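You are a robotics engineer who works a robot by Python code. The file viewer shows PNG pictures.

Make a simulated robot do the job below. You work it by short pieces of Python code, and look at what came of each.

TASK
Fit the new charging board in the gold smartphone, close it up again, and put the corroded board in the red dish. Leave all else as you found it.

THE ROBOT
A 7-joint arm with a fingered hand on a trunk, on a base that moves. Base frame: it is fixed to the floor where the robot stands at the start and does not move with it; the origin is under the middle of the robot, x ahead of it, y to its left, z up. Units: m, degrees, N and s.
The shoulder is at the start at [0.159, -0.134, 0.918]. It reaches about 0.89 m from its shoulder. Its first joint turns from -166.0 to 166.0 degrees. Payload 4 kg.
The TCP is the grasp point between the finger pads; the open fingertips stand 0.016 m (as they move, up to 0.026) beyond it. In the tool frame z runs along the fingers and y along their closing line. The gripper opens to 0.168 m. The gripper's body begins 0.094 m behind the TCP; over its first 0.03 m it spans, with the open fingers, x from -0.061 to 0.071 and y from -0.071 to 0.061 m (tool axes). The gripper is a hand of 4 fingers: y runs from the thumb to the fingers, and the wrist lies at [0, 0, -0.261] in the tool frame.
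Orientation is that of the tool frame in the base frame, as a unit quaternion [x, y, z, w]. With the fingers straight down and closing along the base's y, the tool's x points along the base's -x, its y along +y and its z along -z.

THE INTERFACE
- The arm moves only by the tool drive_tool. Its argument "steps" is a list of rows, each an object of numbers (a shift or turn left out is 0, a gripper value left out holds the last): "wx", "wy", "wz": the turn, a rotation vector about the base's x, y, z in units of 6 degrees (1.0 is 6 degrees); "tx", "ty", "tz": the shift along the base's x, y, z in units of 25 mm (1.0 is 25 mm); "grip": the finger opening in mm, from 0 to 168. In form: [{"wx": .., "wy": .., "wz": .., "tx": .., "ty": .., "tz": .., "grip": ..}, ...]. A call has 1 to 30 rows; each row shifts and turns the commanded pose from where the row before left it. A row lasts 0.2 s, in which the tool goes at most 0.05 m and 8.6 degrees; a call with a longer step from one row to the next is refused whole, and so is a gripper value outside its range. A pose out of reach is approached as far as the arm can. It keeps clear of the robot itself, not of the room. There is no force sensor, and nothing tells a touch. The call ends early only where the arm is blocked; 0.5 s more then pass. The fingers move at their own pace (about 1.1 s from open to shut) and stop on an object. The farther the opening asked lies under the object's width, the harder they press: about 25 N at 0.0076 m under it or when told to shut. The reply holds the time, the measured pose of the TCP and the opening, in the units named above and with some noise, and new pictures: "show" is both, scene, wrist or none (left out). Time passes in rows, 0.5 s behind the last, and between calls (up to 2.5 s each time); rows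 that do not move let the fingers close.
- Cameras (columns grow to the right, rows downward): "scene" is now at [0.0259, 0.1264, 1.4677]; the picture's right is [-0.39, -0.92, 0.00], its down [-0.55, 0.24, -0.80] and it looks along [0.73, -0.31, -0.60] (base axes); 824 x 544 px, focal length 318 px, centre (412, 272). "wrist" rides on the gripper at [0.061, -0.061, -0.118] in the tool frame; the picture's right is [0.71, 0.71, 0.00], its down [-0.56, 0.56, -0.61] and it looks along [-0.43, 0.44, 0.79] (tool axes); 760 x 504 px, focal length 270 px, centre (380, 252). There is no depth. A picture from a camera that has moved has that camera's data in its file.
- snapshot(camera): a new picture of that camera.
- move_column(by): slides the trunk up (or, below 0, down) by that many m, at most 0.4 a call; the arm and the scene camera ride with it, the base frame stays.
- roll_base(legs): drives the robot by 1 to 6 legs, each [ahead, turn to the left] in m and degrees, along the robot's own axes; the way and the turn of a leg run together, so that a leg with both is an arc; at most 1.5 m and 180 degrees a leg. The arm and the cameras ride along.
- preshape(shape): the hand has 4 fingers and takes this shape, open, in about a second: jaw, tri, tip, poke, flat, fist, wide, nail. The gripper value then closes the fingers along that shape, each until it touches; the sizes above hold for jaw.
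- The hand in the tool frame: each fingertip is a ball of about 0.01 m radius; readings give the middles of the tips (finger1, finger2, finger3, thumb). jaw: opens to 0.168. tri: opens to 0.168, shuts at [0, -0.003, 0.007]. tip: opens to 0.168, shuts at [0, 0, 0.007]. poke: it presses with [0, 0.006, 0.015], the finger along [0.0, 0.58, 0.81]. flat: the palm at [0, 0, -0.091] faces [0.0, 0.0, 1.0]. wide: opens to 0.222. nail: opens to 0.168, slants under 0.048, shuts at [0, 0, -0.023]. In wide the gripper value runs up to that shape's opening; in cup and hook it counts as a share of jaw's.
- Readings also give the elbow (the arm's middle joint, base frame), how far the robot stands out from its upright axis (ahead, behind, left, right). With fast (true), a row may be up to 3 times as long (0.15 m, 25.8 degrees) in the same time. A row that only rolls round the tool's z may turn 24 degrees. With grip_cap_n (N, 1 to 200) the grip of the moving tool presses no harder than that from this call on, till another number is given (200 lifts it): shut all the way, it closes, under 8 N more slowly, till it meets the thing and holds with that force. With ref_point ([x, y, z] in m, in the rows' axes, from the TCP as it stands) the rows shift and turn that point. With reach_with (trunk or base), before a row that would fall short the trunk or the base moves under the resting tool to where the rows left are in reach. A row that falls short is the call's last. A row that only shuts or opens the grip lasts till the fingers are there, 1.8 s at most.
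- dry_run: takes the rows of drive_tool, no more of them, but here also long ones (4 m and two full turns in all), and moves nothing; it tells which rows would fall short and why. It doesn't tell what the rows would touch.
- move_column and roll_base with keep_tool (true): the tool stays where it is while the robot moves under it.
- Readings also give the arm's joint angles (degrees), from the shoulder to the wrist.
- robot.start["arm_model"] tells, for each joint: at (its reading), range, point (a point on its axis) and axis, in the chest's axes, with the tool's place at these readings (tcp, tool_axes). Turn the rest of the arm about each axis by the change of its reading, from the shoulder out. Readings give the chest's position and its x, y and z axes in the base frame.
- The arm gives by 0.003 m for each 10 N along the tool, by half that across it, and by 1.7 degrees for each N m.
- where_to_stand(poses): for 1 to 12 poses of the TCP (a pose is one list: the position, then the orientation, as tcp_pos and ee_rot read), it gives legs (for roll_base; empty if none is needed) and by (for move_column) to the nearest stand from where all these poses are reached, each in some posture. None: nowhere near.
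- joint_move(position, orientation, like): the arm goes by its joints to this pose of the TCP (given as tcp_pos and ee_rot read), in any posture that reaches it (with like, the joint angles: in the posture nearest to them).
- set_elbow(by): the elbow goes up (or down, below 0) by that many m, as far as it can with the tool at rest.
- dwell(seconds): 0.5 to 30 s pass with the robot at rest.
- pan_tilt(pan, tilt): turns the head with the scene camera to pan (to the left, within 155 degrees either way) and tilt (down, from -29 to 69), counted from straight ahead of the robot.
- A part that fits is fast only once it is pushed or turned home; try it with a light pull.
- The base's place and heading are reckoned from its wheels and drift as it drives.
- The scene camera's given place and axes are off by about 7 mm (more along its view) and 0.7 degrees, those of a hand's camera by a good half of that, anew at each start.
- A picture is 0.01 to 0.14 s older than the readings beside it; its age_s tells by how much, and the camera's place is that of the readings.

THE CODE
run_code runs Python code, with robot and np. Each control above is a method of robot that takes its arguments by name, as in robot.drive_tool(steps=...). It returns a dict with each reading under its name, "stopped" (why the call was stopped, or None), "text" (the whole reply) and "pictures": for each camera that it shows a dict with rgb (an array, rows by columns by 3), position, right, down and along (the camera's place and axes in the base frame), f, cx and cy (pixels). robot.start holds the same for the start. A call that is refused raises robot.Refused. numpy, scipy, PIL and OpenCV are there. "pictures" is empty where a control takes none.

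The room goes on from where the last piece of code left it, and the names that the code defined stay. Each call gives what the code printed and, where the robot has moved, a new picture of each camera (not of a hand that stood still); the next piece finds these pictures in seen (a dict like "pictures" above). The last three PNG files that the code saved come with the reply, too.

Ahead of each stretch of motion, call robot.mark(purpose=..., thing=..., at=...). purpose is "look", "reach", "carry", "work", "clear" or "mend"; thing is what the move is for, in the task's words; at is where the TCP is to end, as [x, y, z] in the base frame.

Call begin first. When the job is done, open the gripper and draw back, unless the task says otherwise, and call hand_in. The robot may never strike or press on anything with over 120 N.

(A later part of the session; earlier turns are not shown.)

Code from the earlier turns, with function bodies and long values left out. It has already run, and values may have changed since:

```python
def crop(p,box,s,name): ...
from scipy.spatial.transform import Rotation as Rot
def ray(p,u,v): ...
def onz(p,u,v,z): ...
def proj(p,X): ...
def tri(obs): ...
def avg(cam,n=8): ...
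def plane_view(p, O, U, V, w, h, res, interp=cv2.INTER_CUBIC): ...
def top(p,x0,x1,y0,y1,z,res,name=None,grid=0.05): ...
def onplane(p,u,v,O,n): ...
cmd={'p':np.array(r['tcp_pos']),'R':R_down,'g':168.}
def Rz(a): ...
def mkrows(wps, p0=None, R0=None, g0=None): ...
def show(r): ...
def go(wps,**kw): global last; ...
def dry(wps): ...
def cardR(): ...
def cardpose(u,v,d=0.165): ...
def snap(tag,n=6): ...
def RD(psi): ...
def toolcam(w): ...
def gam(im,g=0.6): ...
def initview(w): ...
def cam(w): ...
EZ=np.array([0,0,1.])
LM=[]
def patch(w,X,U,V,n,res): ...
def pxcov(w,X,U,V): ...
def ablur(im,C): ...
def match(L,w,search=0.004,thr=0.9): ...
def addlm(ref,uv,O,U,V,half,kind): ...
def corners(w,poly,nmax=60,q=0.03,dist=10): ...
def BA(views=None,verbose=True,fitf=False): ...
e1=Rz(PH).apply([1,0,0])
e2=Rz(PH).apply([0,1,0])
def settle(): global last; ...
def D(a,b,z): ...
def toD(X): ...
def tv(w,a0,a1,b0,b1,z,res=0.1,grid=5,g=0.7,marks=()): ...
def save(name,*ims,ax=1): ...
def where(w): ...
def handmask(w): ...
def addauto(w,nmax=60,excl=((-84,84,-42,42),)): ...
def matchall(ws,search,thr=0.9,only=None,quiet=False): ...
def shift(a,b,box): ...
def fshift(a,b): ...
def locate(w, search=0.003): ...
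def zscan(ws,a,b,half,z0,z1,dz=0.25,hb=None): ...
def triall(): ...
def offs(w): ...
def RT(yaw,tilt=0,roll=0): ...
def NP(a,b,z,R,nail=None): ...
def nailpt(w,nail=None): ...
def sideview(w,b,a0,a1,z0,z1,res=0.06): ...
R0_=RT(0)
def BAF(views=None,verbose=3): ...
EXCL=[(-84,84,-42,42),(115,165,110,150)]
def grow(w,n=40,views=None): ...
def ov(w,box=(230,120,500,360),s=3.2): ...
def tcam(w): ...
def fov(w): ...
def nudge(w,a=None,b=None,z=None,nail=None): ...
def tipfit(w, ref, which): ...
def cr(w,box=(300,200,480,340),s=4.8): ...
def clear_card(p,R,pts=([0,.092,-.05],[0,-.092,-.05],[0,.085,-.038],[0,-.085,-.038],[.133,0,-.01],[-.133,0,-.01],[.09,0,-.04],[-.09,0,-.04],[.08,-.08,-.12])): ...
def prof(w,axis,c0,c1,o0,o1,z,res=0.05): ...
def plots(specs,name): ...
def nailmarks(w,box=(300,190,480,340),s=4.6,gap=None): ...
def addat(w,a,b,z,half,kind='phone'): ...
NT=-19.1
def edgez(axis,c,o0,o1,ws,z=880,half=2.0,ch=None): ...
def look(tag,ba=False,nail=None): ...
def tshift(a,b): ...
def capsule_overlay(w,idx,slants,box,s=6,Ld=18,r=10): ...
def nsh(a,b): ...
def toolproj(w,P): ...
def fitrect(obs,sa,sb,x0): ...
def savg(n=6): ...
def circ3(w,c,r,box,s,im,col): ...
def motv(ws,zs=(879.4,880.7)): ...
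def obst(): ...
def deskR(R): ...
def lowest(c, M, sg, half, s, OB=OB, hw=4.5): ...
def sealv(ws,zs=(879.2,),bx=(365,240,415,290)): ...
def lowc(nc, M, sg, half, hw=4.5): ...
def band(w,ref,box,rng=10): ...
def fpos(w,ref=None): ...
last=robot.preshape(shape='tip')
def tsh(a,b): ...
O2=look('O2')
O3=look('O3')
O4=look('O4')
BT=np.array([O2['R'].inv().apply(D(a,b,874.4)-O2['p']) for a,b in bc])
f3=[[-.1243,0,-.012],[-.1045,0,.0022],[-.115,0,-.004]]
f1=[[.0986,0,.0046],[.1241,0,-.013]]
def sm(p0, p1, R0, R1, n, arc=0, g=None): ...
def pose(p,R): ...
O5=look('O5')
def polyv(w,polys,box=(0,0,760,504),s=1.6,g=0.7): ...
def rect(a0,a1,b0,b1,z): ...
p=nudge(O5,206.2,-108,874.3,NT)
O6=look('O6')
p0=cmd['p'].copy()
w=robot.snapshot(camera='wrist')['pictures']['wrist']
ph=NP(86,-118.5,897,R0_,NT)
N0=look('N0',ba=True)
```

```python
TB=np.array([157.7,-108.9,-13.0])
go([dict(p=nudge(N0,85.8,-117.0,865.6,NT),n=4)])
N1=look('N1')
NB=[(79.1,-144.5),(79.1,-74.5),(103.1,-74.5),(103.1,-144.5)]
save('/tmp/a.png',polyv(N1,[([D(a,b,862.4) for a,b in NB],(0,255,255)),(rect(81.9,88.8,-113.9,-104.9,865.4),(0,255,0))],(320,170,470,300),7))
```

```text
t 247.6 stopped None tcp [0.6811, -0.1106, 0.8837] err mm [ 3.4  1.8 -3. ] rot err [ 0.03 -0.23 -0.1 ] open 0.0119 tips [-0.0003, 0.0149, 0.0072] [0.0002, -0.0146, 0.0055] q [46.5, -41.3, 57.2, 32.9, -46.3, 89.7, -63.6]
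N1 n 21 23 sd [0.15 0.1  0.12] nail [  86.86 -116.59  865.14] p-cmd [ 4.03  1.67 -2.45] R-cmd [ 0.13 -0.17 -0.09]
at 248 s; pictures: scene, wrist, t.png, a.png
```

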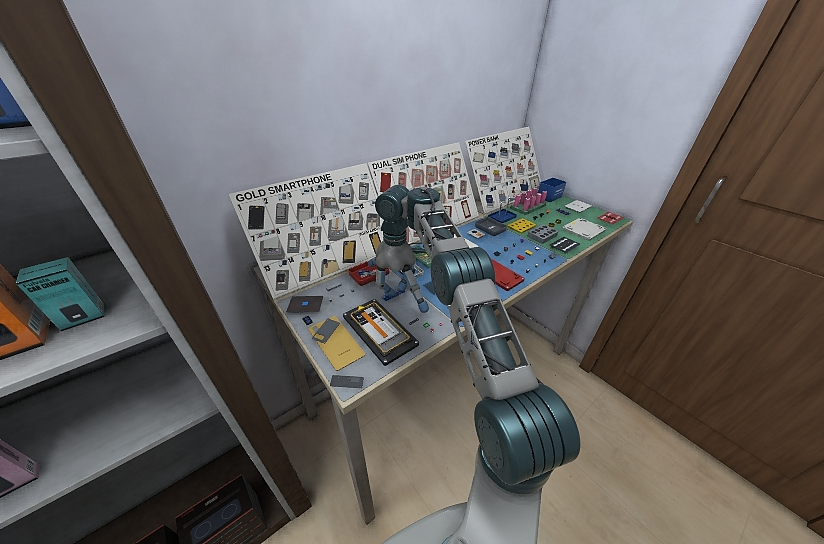

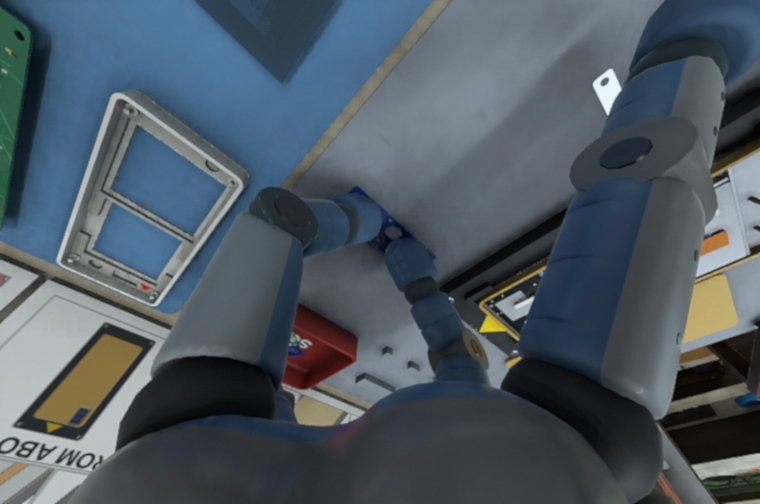

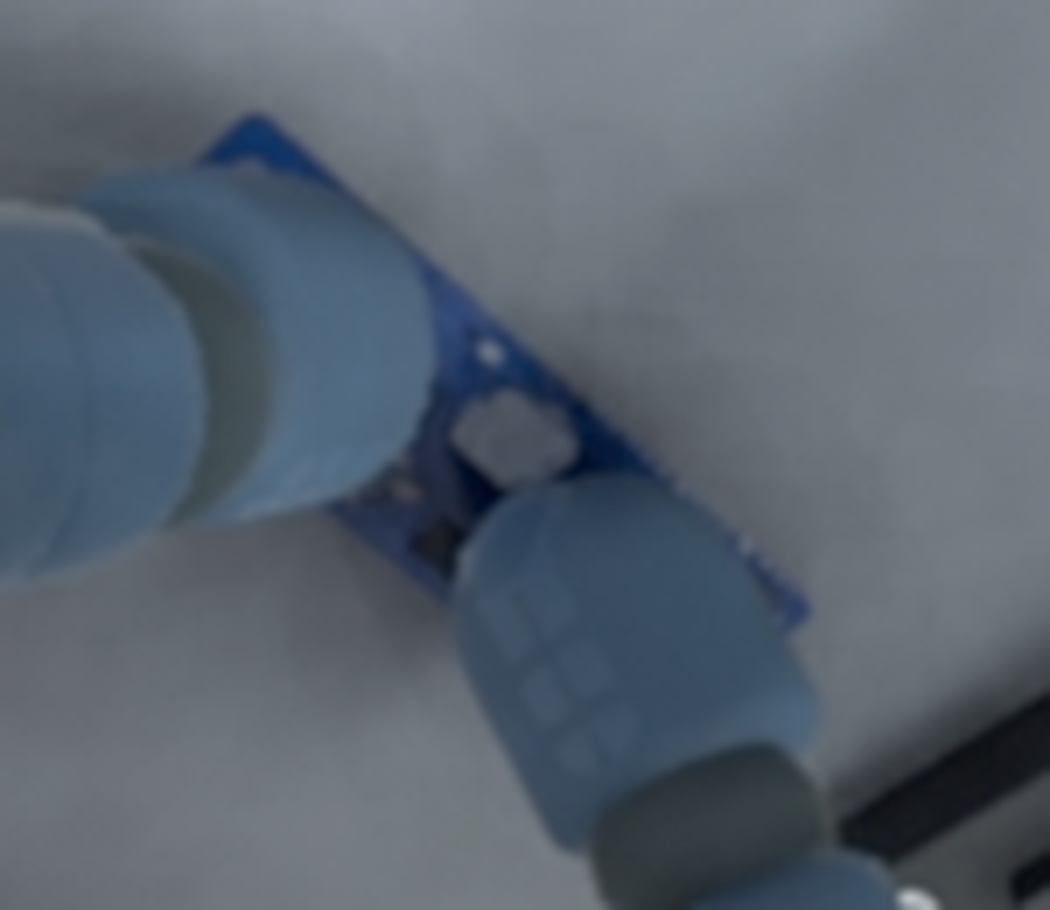

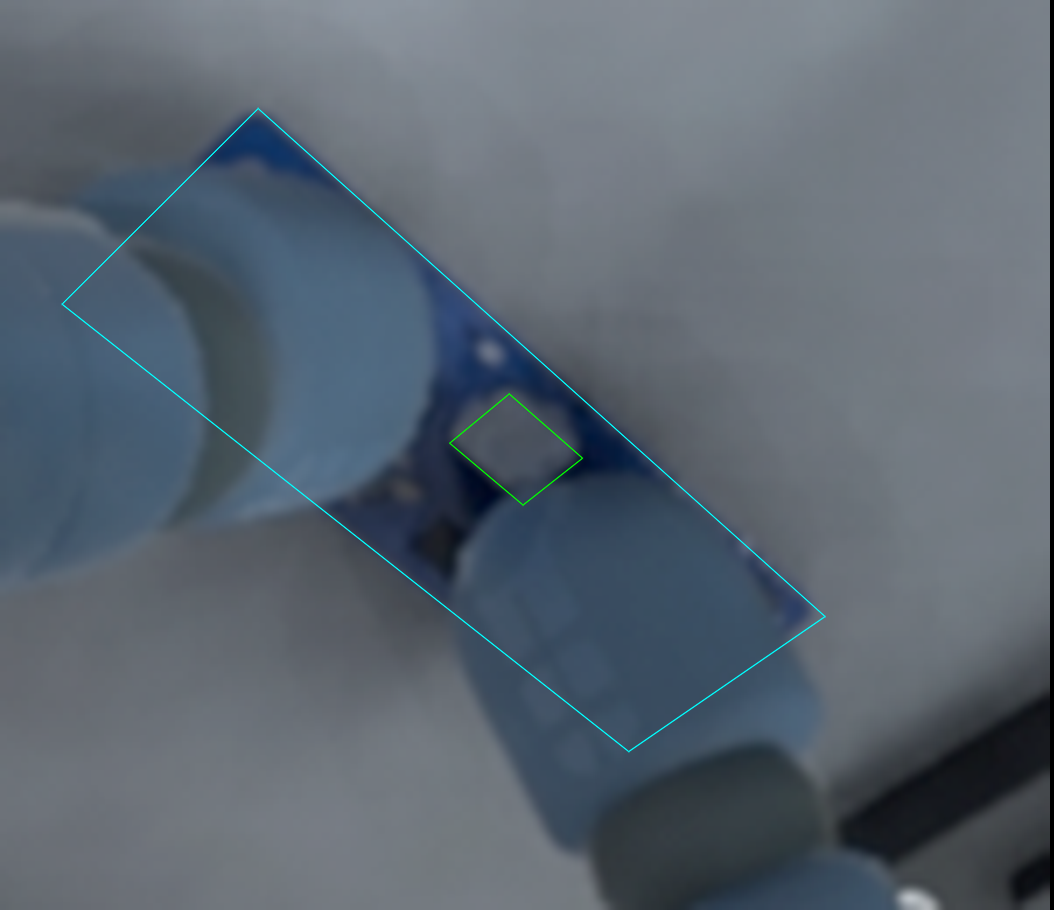

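```python
go([dict(p=nudge(N1,86.0,-116.9,862.2,NT),n=2)])
N2=look('N2')
if nailpt(N2,NT)[2]<862.9:
    go([dict(g=2.8,n=1),dict(n=3)],grip_cap_n=7)
    N3=look('N3'); print(last['opening'],last['fingertips'])
    save('/tmp/a.png',*[polyv(w,[([D(a,b,862.4) for a,b in NB],(0,255,255))],(330,170,460,290),5.5) for w in (N2,N3)])
```

```text
t 248.2 stopped None tcp [0.6795, -0.1104, 0.882] err mm [ 2.5  2.5 -1.8] rot err [ 0.16 -0.33 -0.1 ] open 0.0119 tips [-0.0003, 0.0149, 0.0072] [0.0002, -0.0146, 0.0055] q [47.5, -42.4, 57.8, 32.3, -46.9, 89.6, -62.9]
N2 n 23 25 sd [0.17 0.12 0.12] nail [  85.72 -117.07  862.2 ] p-cmd [ 3.8   1.41 -2.46] R-cmd [ 0.2  -0.21 -0.07]
t 249.7 stopped None tcp [0.6802, -0.1113, 0.8829] err mm [ 3.2  1.6 -0.9] rot err [ 0.04 -0.34 -0.1 ] open 0.0031 tips [0.0, 0.0118, 0.0069] [0.0006, -0.0123, 0.0069] q [47.4, -42.3, 57.7, 32.3, -46.8, 89.7, -63.0]
N3 n 22 23 sd [0.1  0.09 0.12] nail [  85.32 -117.29  863.3 ] p-cmd [ 3.44  1.12 -1.35] R-cmd [ 0.14 -0.25 -0.11]
0.0031 [[0.1099, 0.0005, -0.0021], [0.0, 0.0118, 0.0069], [-0.11, 0.0005, -0.0023], [0.0006, -0.0123, 0.0069]]
at 250 s; pictures: scene, wrist, t.png, a.png
```

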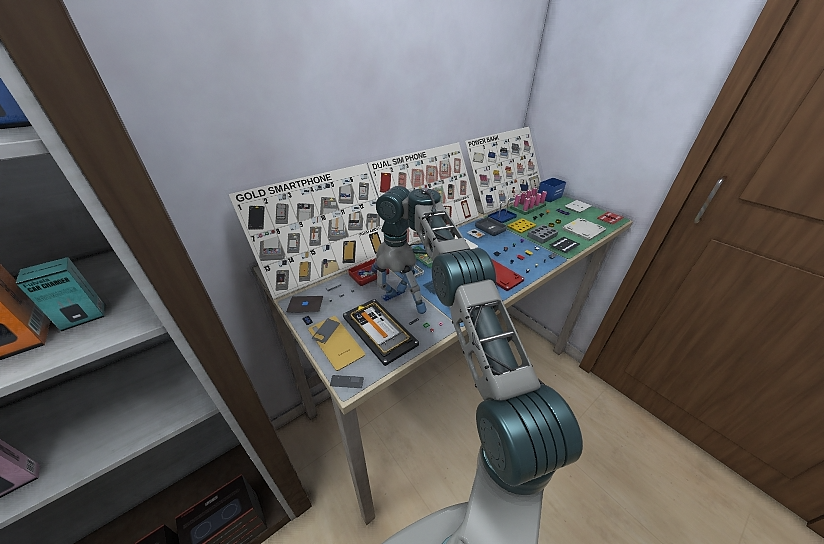

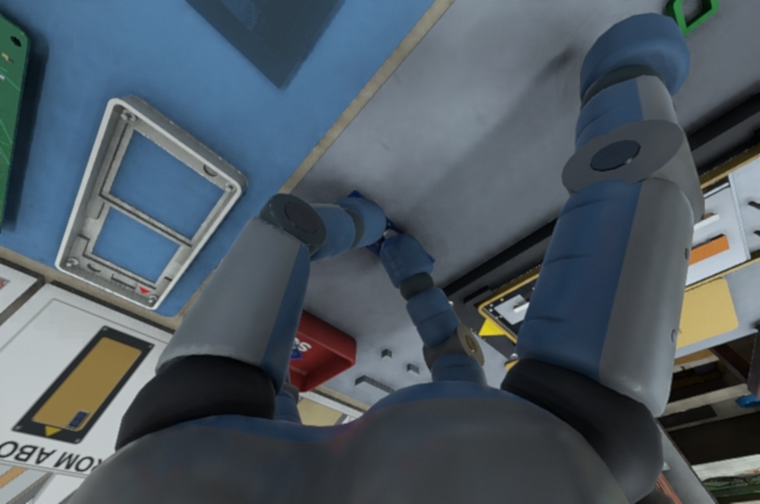

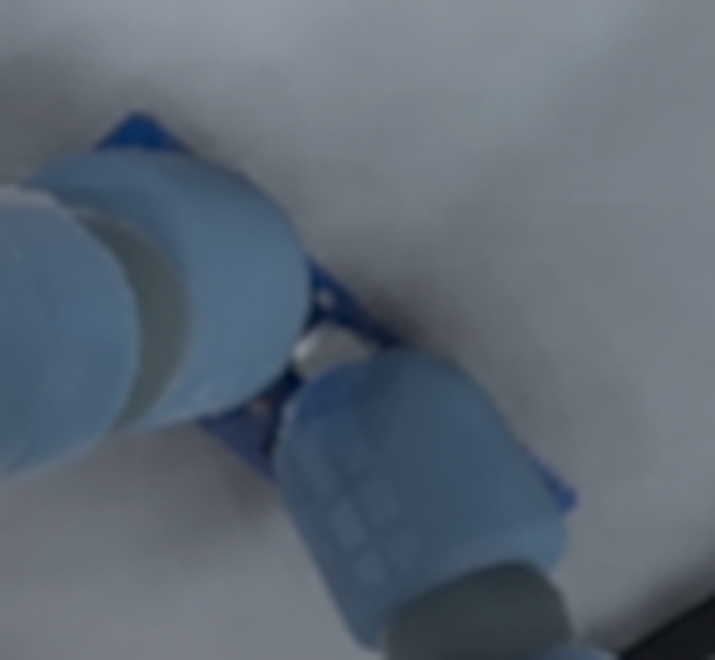

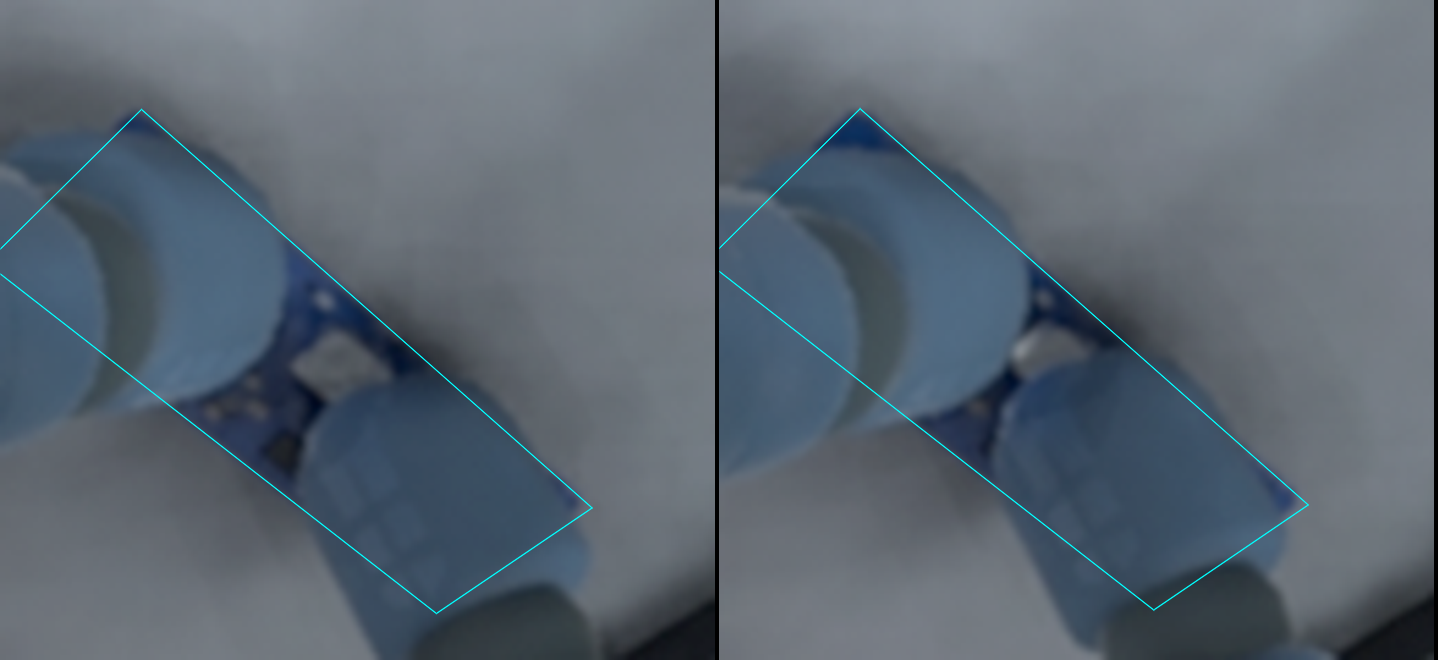

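```python
print(EXCL)
robot.mark(purpose='carry',thing='new charging board',at=[float(x) for x in NP(-72.4,-8.4,876.3,R0_,NT)])
go([dict(p=cmd['p']+EZ*0.005,n=3),dict(p=cmd['p']+EZ*0.028,n=3)])
print(last['fingertips'])
w=robot.snapshot(camera='wrist')['pictures']['wrist']
save('/tmp/a.png',cr(N3,(330,170,460,290),5.5),cr(w,(330,170,460,290),5.5))
```

```text
[(-84, 84, -42, 42), (115, 165, 110, 150), (-55, 120, 65, 155), (145, 260, 52, 172), (-125, -45, 95, 178)]
t 251.4 stopped None tcp [0.6793, -0.1115, 0.9094] err mm [ 2.3  1.4 -2.4] rot err [-0.11 -0.01 -0.1 ] open 0.0031 tips [0.0, 0.0118, 0.0069] [0.0006, -0.0123, 0.0069] q [41.6, -35.5, 51.1, 38.7, -43.9, 90.2, -66.9]
[[0.0962, -0.0002, 0.0054], [0.0, 0.0118, 0.0069], [-0.0971, -0.0002, 0.0055], [0.0006, -0.0123, 0.0069]]
at 251 s; pictures: scene, wrist, t.png, a.png
```

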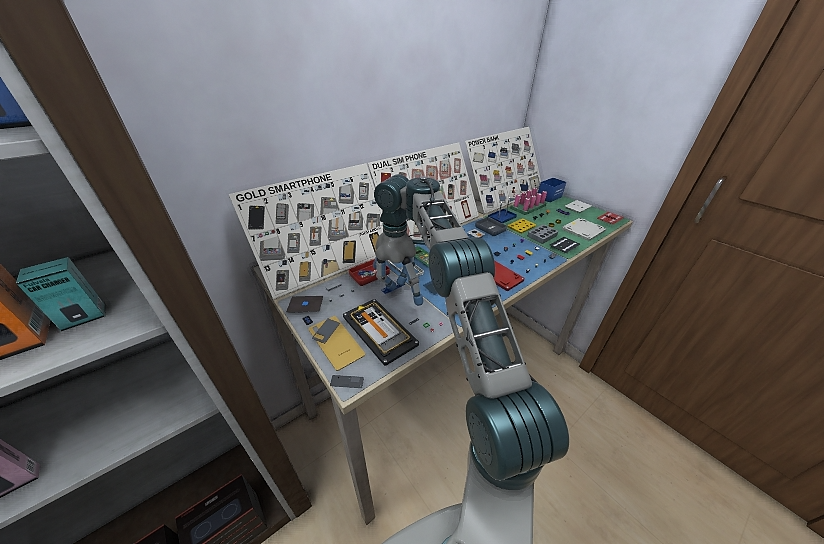

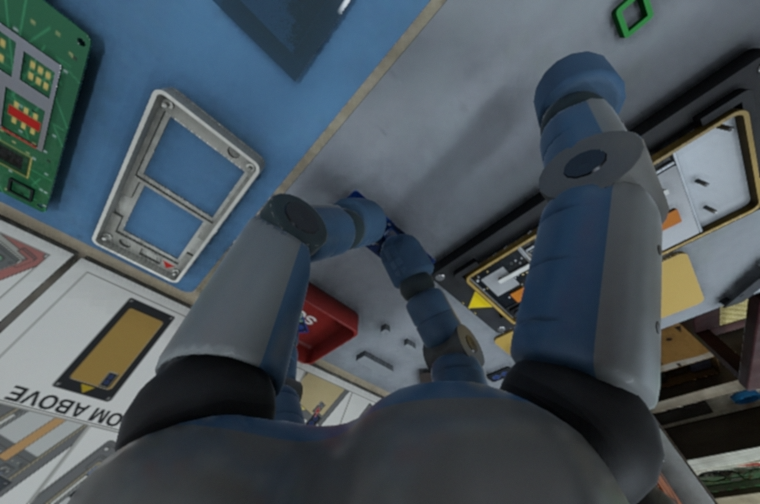

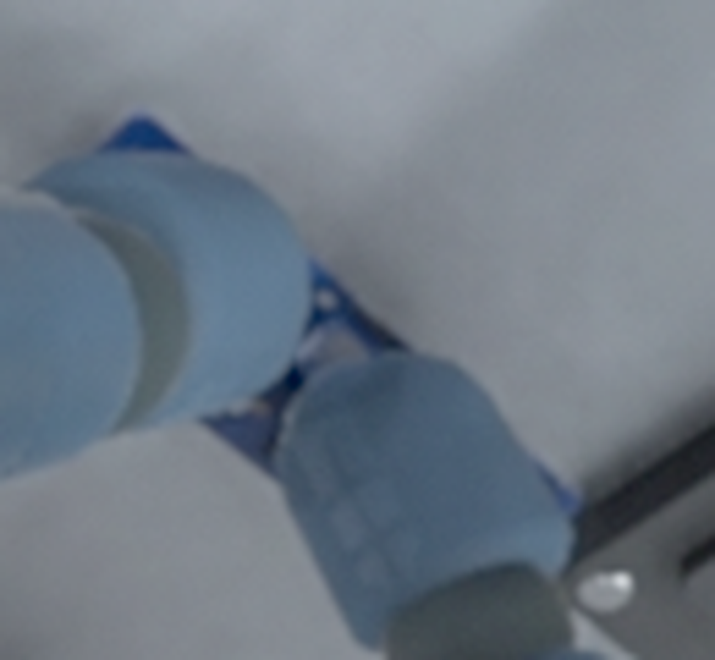

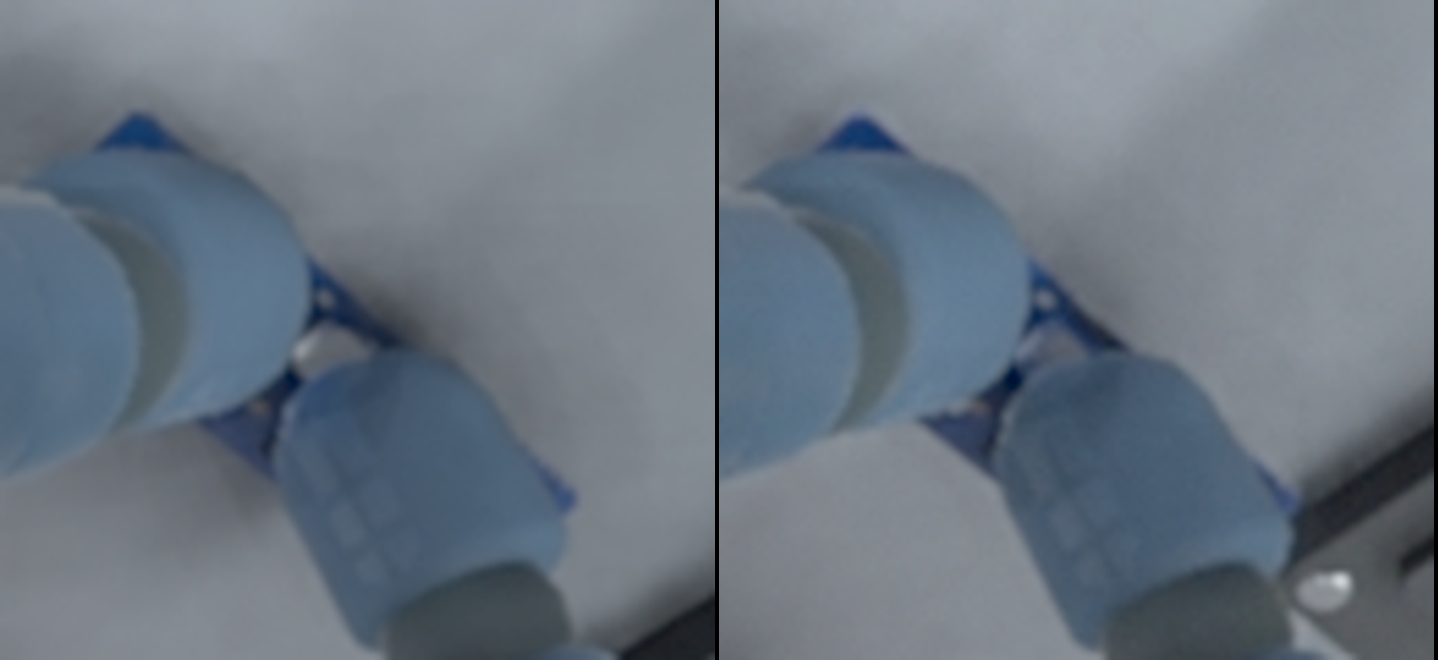

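```python
def kill(a0,a1,b0,b1,z0=850,z1=900):
    k=0
    for L_ in LM:
        d=toD(L_['X'])
        if L_['alive'] and a0<d[0]<a1 and b0<d[1]<b1 and z0<d[2]<z1: L_['alive']=False; k+=1
    return k
print(kill(74,108,-150,-70),kill(183,248,-150,-56,855,872))
EXCL+= [(-100,-15,-150,-65),(70,110,-150,-70)]
N4=look('N4')
NBT=np.array([N3['R'].inv().apply(D(a,b,862.4)-N3['p']) for a,b in NB])
NHT=np.array([N3['R'].inv().apply(D(a,b,862.4)-N3['p']) for a,b in[(84.2,-140.7),(97.9,-89.5),(97.9,-113.8)]])
ph=NP(-72.38,-8.39,887.5,R0_,NT)-offs(O4)*[1,0.7,1]
go(sm(cmd['p'],ph,cmd['R'],R0_,9,0.016))
N5=look('N5')
print(np.round([toD(N5['p']+N5['R'].apply(q)) for q in NHT],2))
save('/tmp/a.png',polyv(N5,[([N5['p']+N5['R'].apply(q) for q in NBT],(0,255,255)),(rect(-79,-52.5,-36.4,35,879.8),(0,255,0))],(320,160,470,300),7))
save('/tmp/b.png',cr(N4,(640,90,760,260),5))
```

```text
36 13
N4 n 38 43 sd [0.09 0.12 0.1 ] nail [  84.67 -116.76  891.08] p-cmd [ 2.75  1.55 -1.57] R-cmd [-0.15 -0.04 -0.08]
t 253.6 stopped None tcp [0.4993, -0.0476, 0.9086] err mm [1.1 0.6 0. ] rot err [-0.3  -0.39 -0.1 ] open 0.0031 tips [0.0, 0.0118, 0.0069] [0.0006, -0.0123, 0.0069] q [95.8, -101.8, 51.6, 38.1, -69.0, 90.3, -29.7]
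N5 n 32 38 sd [0.07 0.1  0.18] nail [-72.16 -10.18 889.48] p-cmd [ 2.6  -0.13 -0.  ] R-cmd [-0.36 -0.27 -0.14]
[[-73.29 -33.6  888.78]
 [-59.57  17.59 888.32]
 [-59.58  -6.71 888.52]]
at 254 s; pictures: scene, wrist, a.png, t.png, b.png
```

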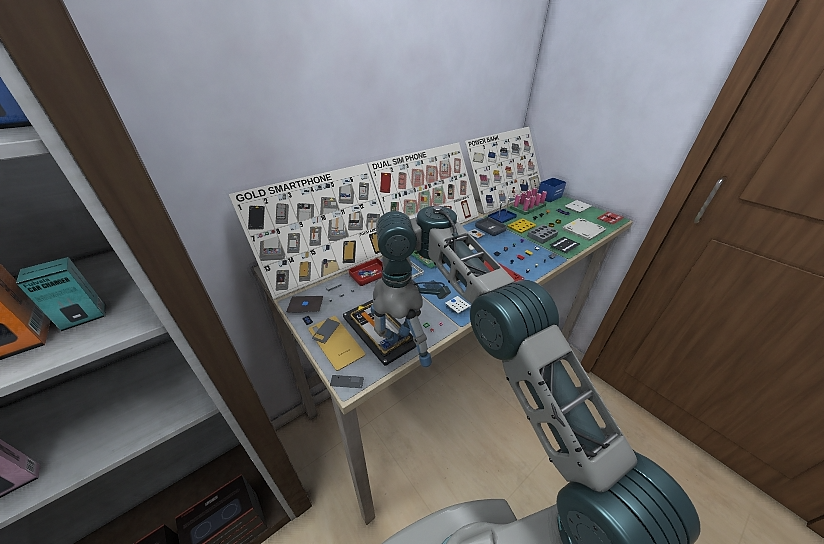

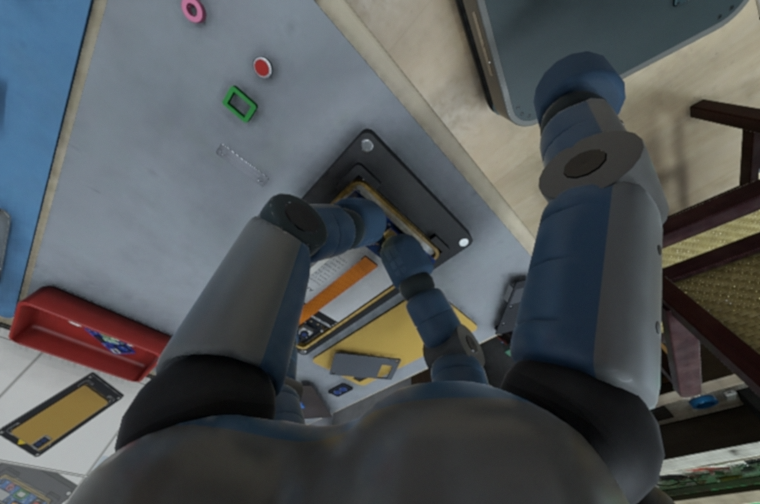

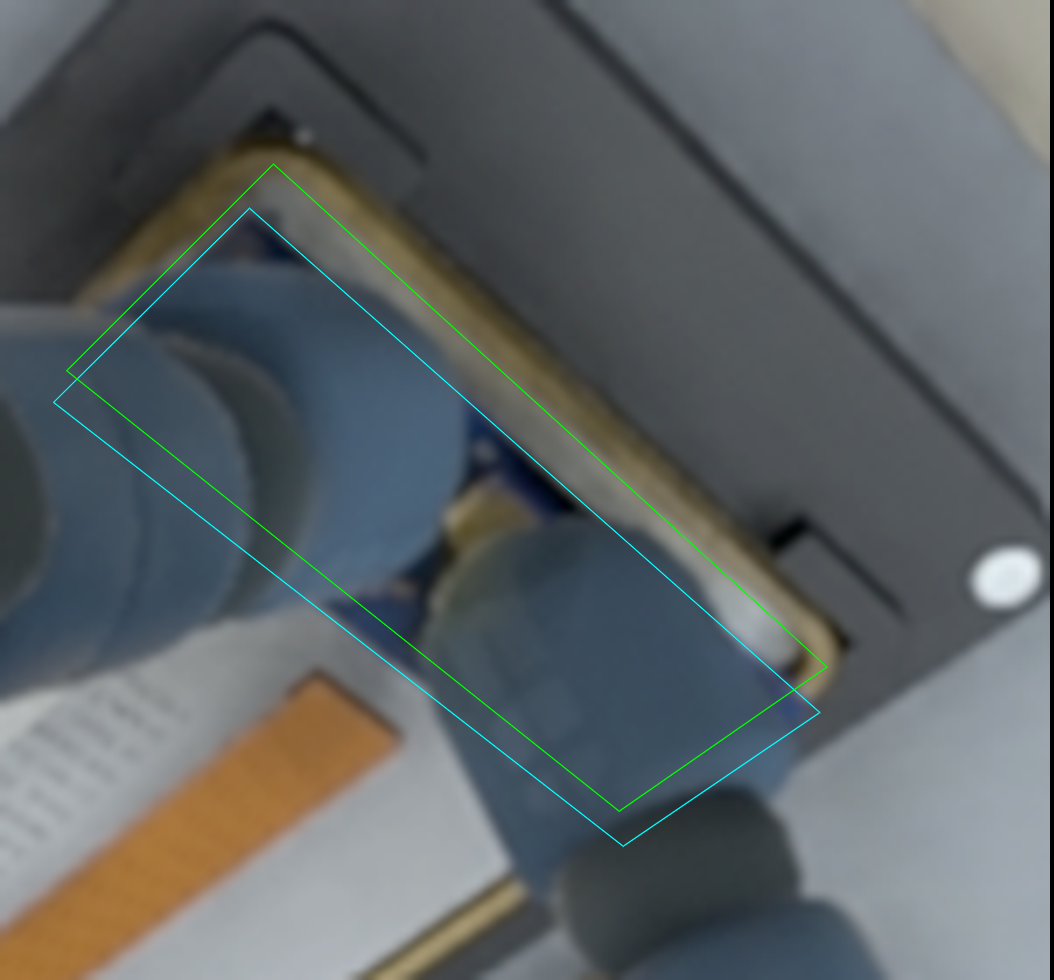

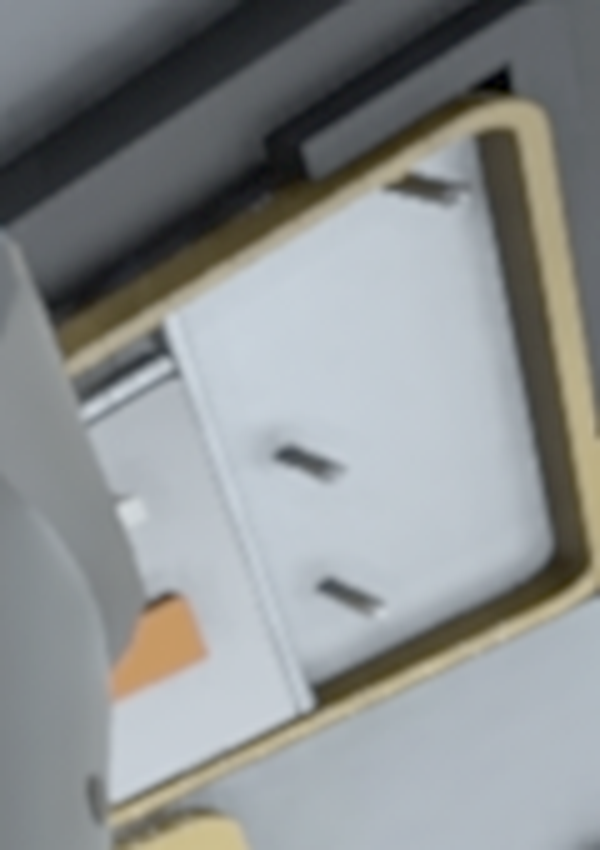

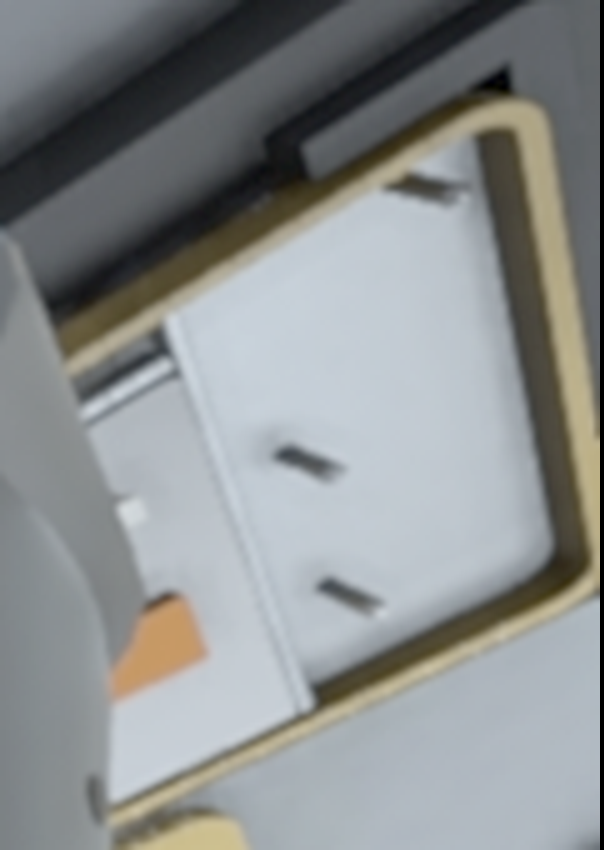

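```python
PINS=np.array([(-73.6,-31.9),(-59.7,19.5),(-59.7,-4.8)])
def holes(w,HT=None): return np.array([toD(w['p']+w['R'].apply(q)) for q in (NHT if HT is None else HT)])
def adj(w,d,dR=None,pivot=None):
    # new commanded pose: shift the pivot (tool coords) by d (desk mm) and turn by dR (base rotvec, deg)
    Rn=cmd['R'] if dR is None else Rot.from_rotvec(dR,degrees=True)*cmd['R']
    pv=np.zeros(3) if pivot is None else np.array(pivot)
    return dict(p=cmd['p']+cmd['R'].apply(pv)-Rn.apply(pv)+(d[0]*e1+d[1]*e2+d[2]*EZ)/1e3,R=Rn)
go([dict(adj(N5,(-0.2,1.7,-5.0),[0.3,0,0],[0,0,0.02]),n=3)])
N6=look('N6'); h=holes(N6); print(np.round(h,2),np.round(PINS-h[:,:2],2))
save('/tmp/a.png',polyv(N6,[([N6['p']+N6['R'].apply(q) for q in NBT],(0,255,255))],(320,160,470,300),7))
```

```text
t 254.5 stopped None tcp [0.5008, -0.0457, 0.9029] err mm [ 3.2  1.  -0.7] rot err [ 0.03  0.16 -0.09] open 0.0031 tips [0.0, 0.0118, 0.0069] [0.0006, -0.0123, 0.0069] q [95.9, -101.7, 52.3, 38.0, -69.2, 89.4, -29.7]
N6 n 28 31 sd [0.08 0.11 0.19] nail [-72.39  -7.94 883.81] p-cmd [ 2.62  0.24 -0.67] R-cmd [ 0.09  0.26 -0.11]
[[-73.51 -31.35 882.77]
 [-59.81  19.85 882.99]
 [-59.81  -4.45 882.83]] [[-0.09 -0.55]
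 [ 0.11 -0.35]
 [ 0.11 -0.35]]
at 255 s; pictures: scene, wrist, t.png, a.png
```

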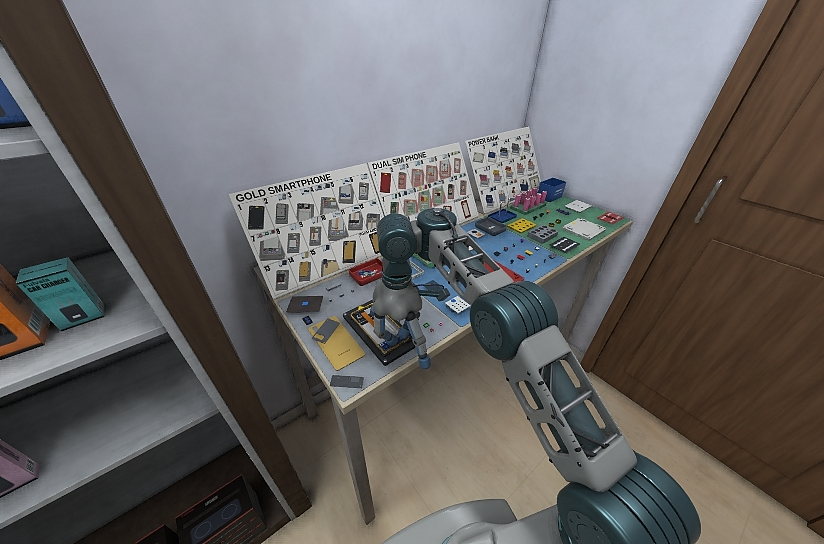

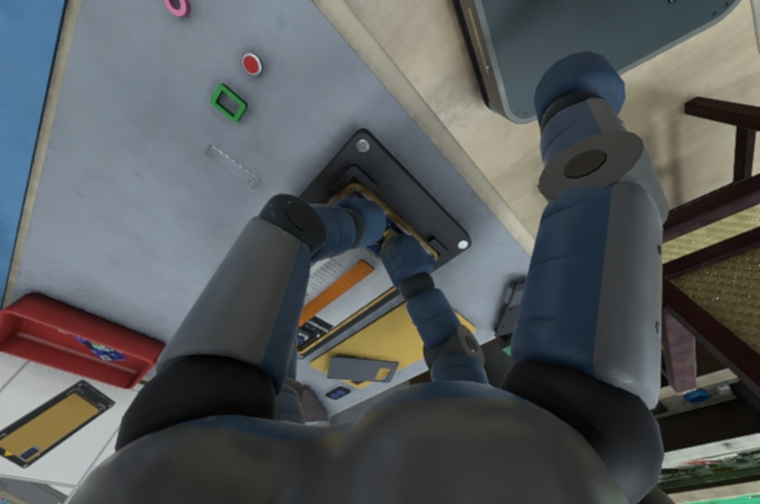

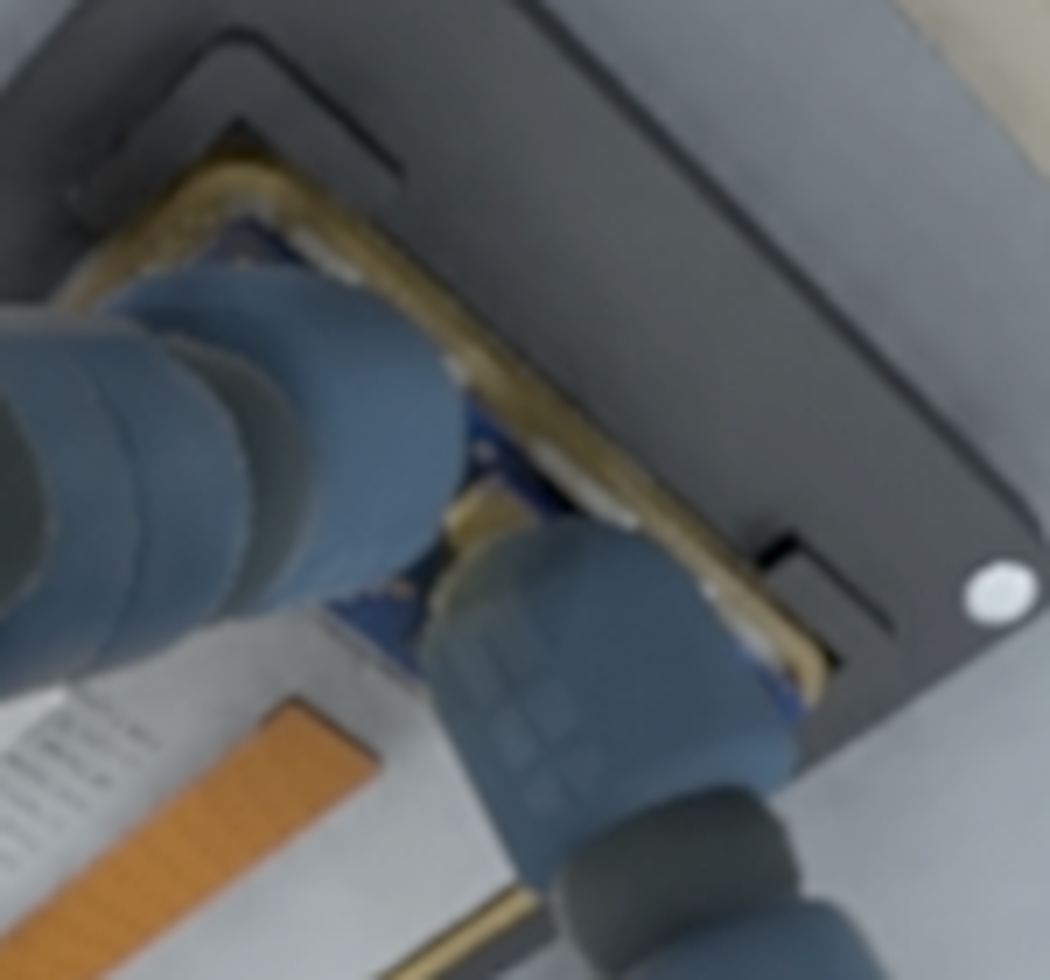

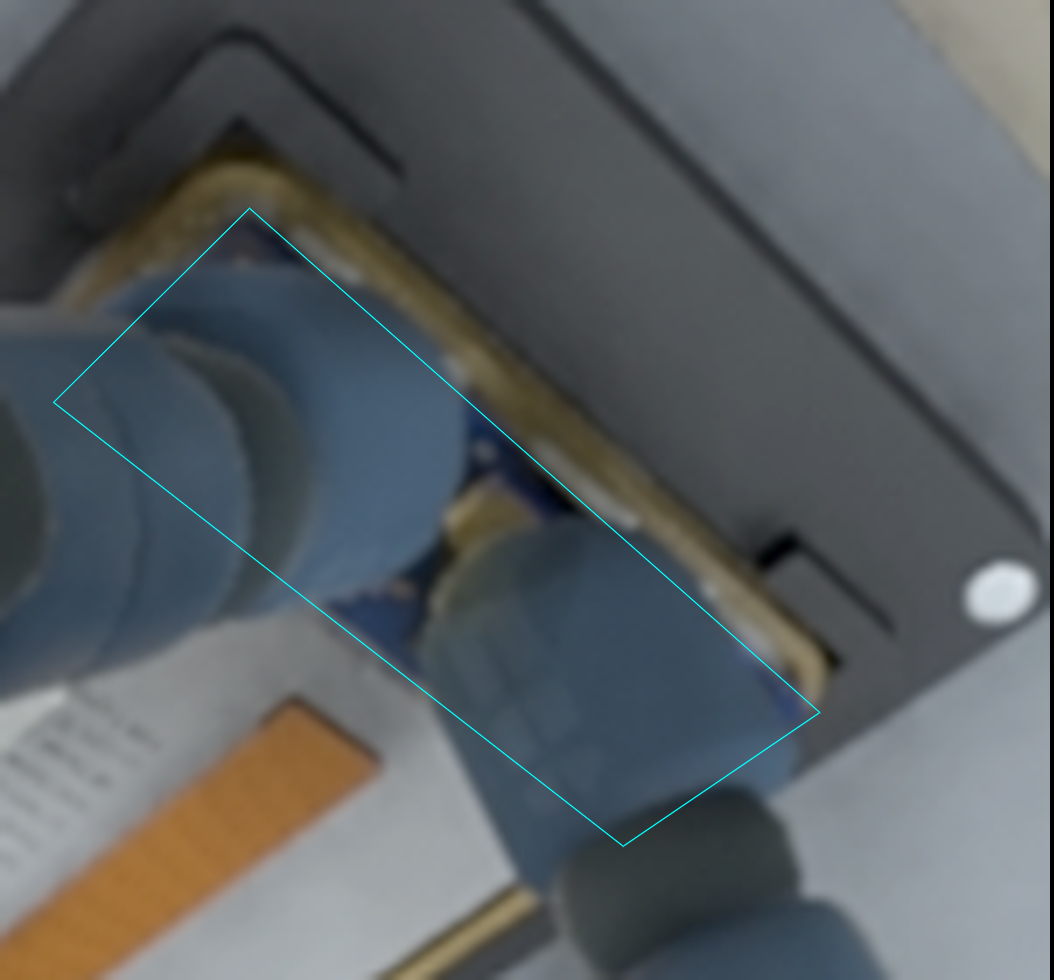

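```python
w1=adj(N6,(0.05,-0.55,0)); 
go([dict(w1,n=1),dict(p=w1['p']-EZ*0.004,n=4)])
N7=look('N7'); h=holes(N7); print(np.round(h,2),np.round(PINS-h[:,:2],2),last['fingertips'])
save('/tmp/a.png',polyv(N7,[([N7['p']+N7['R'].apply(q) for q in NBT],(0,255,255))],(320,160,470,300),5),cr(O3,(320,160,470,300),5))
```

```text
t 255.8 stopped None tcp [0.5008, -0.0462, 0.897] err mm [ 3.   1.  -2.6] rot err [ 0.03  0.16 -0.09] open 0.0031 tips [0.0, 0.0118, 0.0069] [0.0006, -0.0123, 0.0069] q [96.8, -102.5, 53.7, 36.7, -69.6, 89.5, -29.4]
N7 n 24 26 sd [0.08 0.12 0.2 ] nail [-72.24  -8.19 878.37] p-cmd [ 2.63  0.55 -2.12] R-cmd [ 0.1   0.26 -0.11]
[[-73.37 -31.6  877.32]
 [-59.66  19.6  877.55]
 [-59.67  -4.7  877.39]] [[-0.23 -0.3 ]
 [-0.04 -0.1 ]
 [-0.03 -0.1 ]] [[0.0962, -0.0002, 0.0054], [0.0, 0.0118, 0.0069], [-0.0971, -0.0002, 0.0055], [0.0006, -0.0123, 0.0069]]
at 256 s; pictures: scene, wrist, t.png, a.png
```

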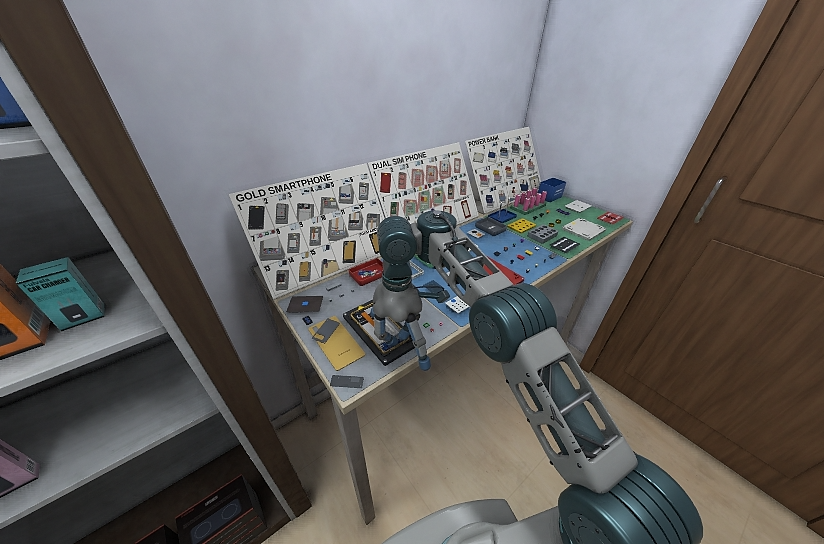

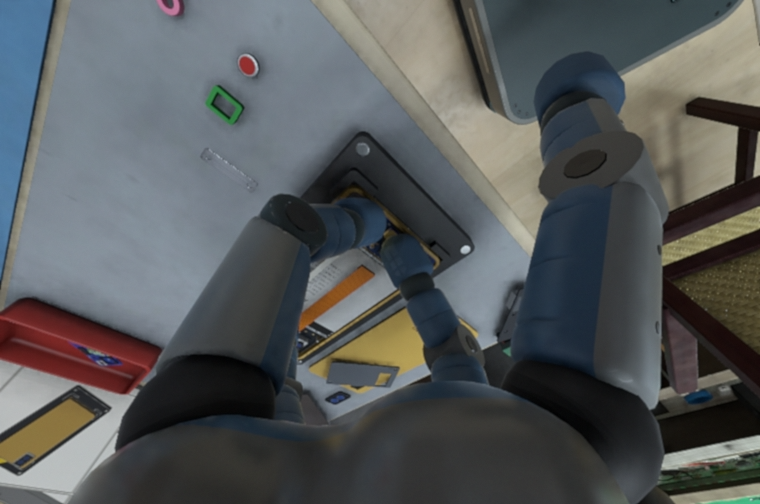

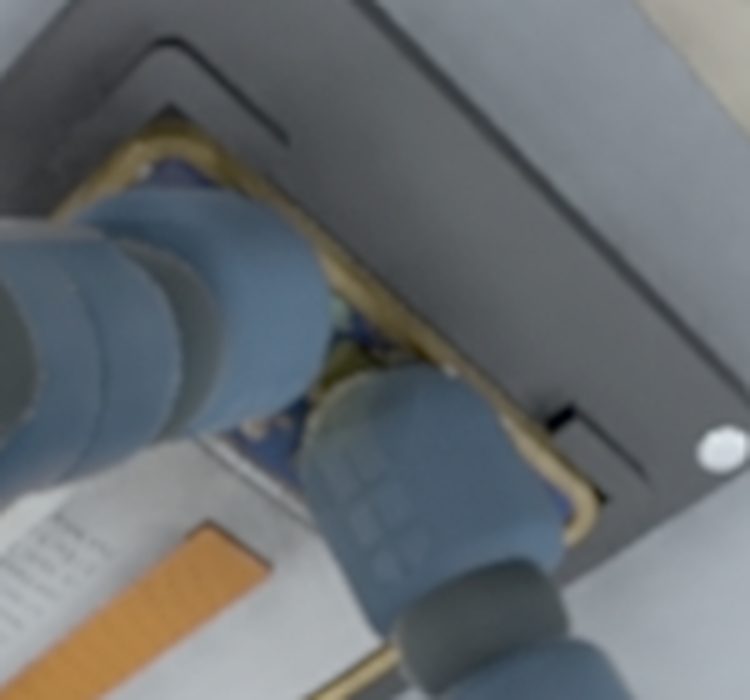

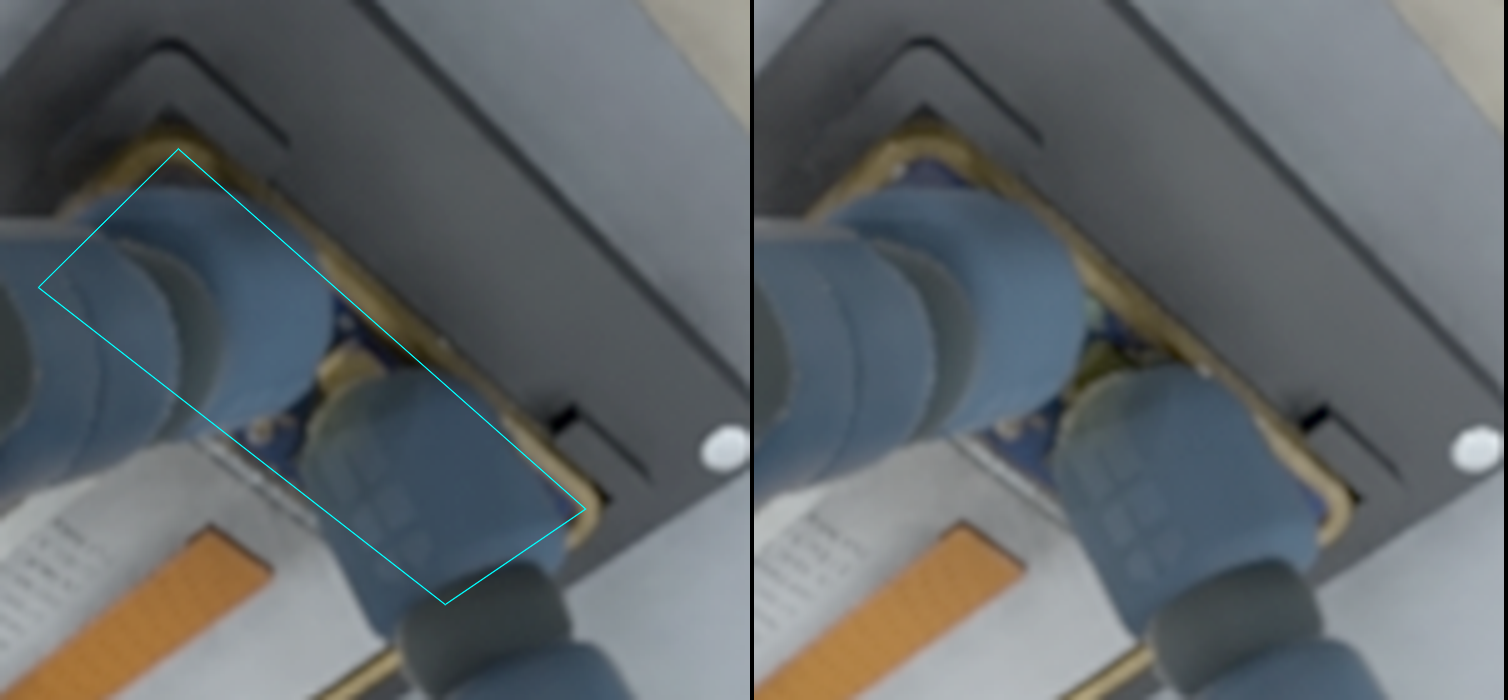

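```python
robot.mark(purpose='work',thing='new charging board',at=[float(x) for x in NP(-72.4,-8.4,876.3,R0_,NT)])
go([dict(adj(N7,(-0.1,-0.2,-2.6)),n=2)])
N8=look('N8'); print(last['fingertips'],tsh(N7,N8))
go([dict(p=cmd['p']-EZ*0.003,n=2),dict(n=1)])
N9=look('N9'); print(last['fingertips'],tsh(N7,N9))
save('/tmp/a.png',*[cr(w,(335,175,455,285),4) for w in(N8,N9,O2)])
```

```text
t 256.6 stopped None tcp [0.5006, -0.0468, 0.8955] err mm [ 2.9  0.6 -1.5] rot err [ 0.25  0.19 -0.09] open 0.0031 tips [0.0, 0.0118, 0.0069] [0.0006, -0.0123, 0.0069] q [97.3, -102.8, 54.2, 36.1, -69.9, 89.4, -29.3]
N8 n 24 25 sd [0.07 0.12 0.19] nail [-72.27  -8.69 876.47] p-cmd [ 2.74  0.24 -1.42] R-cmd [ 0.22  0.16 -0.07]
[[0.0962, -0.0002, 0.0054], [0.0, 0.0118, 0.0069], [-0.0971, -0.0002, 0.0055], [0.0006, -0.0123, 0.0069]] ((array([0.49, 0.4 ]), 0.95), (array([0.12, 0.35]), 0.94))
t 257.3 stopped None tcp [0.5005, -0.0468, 0.8952] err mm [2.8 0.6 1.2] rot err [ 0.15  0.06 -0.1 ] open 0.0034 tips [0.0, 0.0118, 0.0069] [0.0006, -0.0123, 0.0069] q [97.5, -103.0, 54.4, 35.8, -70.0, 89.4, -29.2]
N9 n 26 27 sd [0.07 0.12 0.18] nail [-72.32  -8.71 876.46] p-cmd [2.68 0.22 1.57] R-cmd [ 0.17  0.1  -0.07]
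[[0.0962, -0.0002, 0.0054], [0.0, 0.0118, 0.0069], [-0.0971, -0.0002, 0.0055], [0.0006, -0.0123, 0.0069]] ((array([0.56, 0.36]), 0.96), (array([0.22, 0.42]), 0.95))
at 257 s; pictures: scene, wrist, t.png, a.png
```

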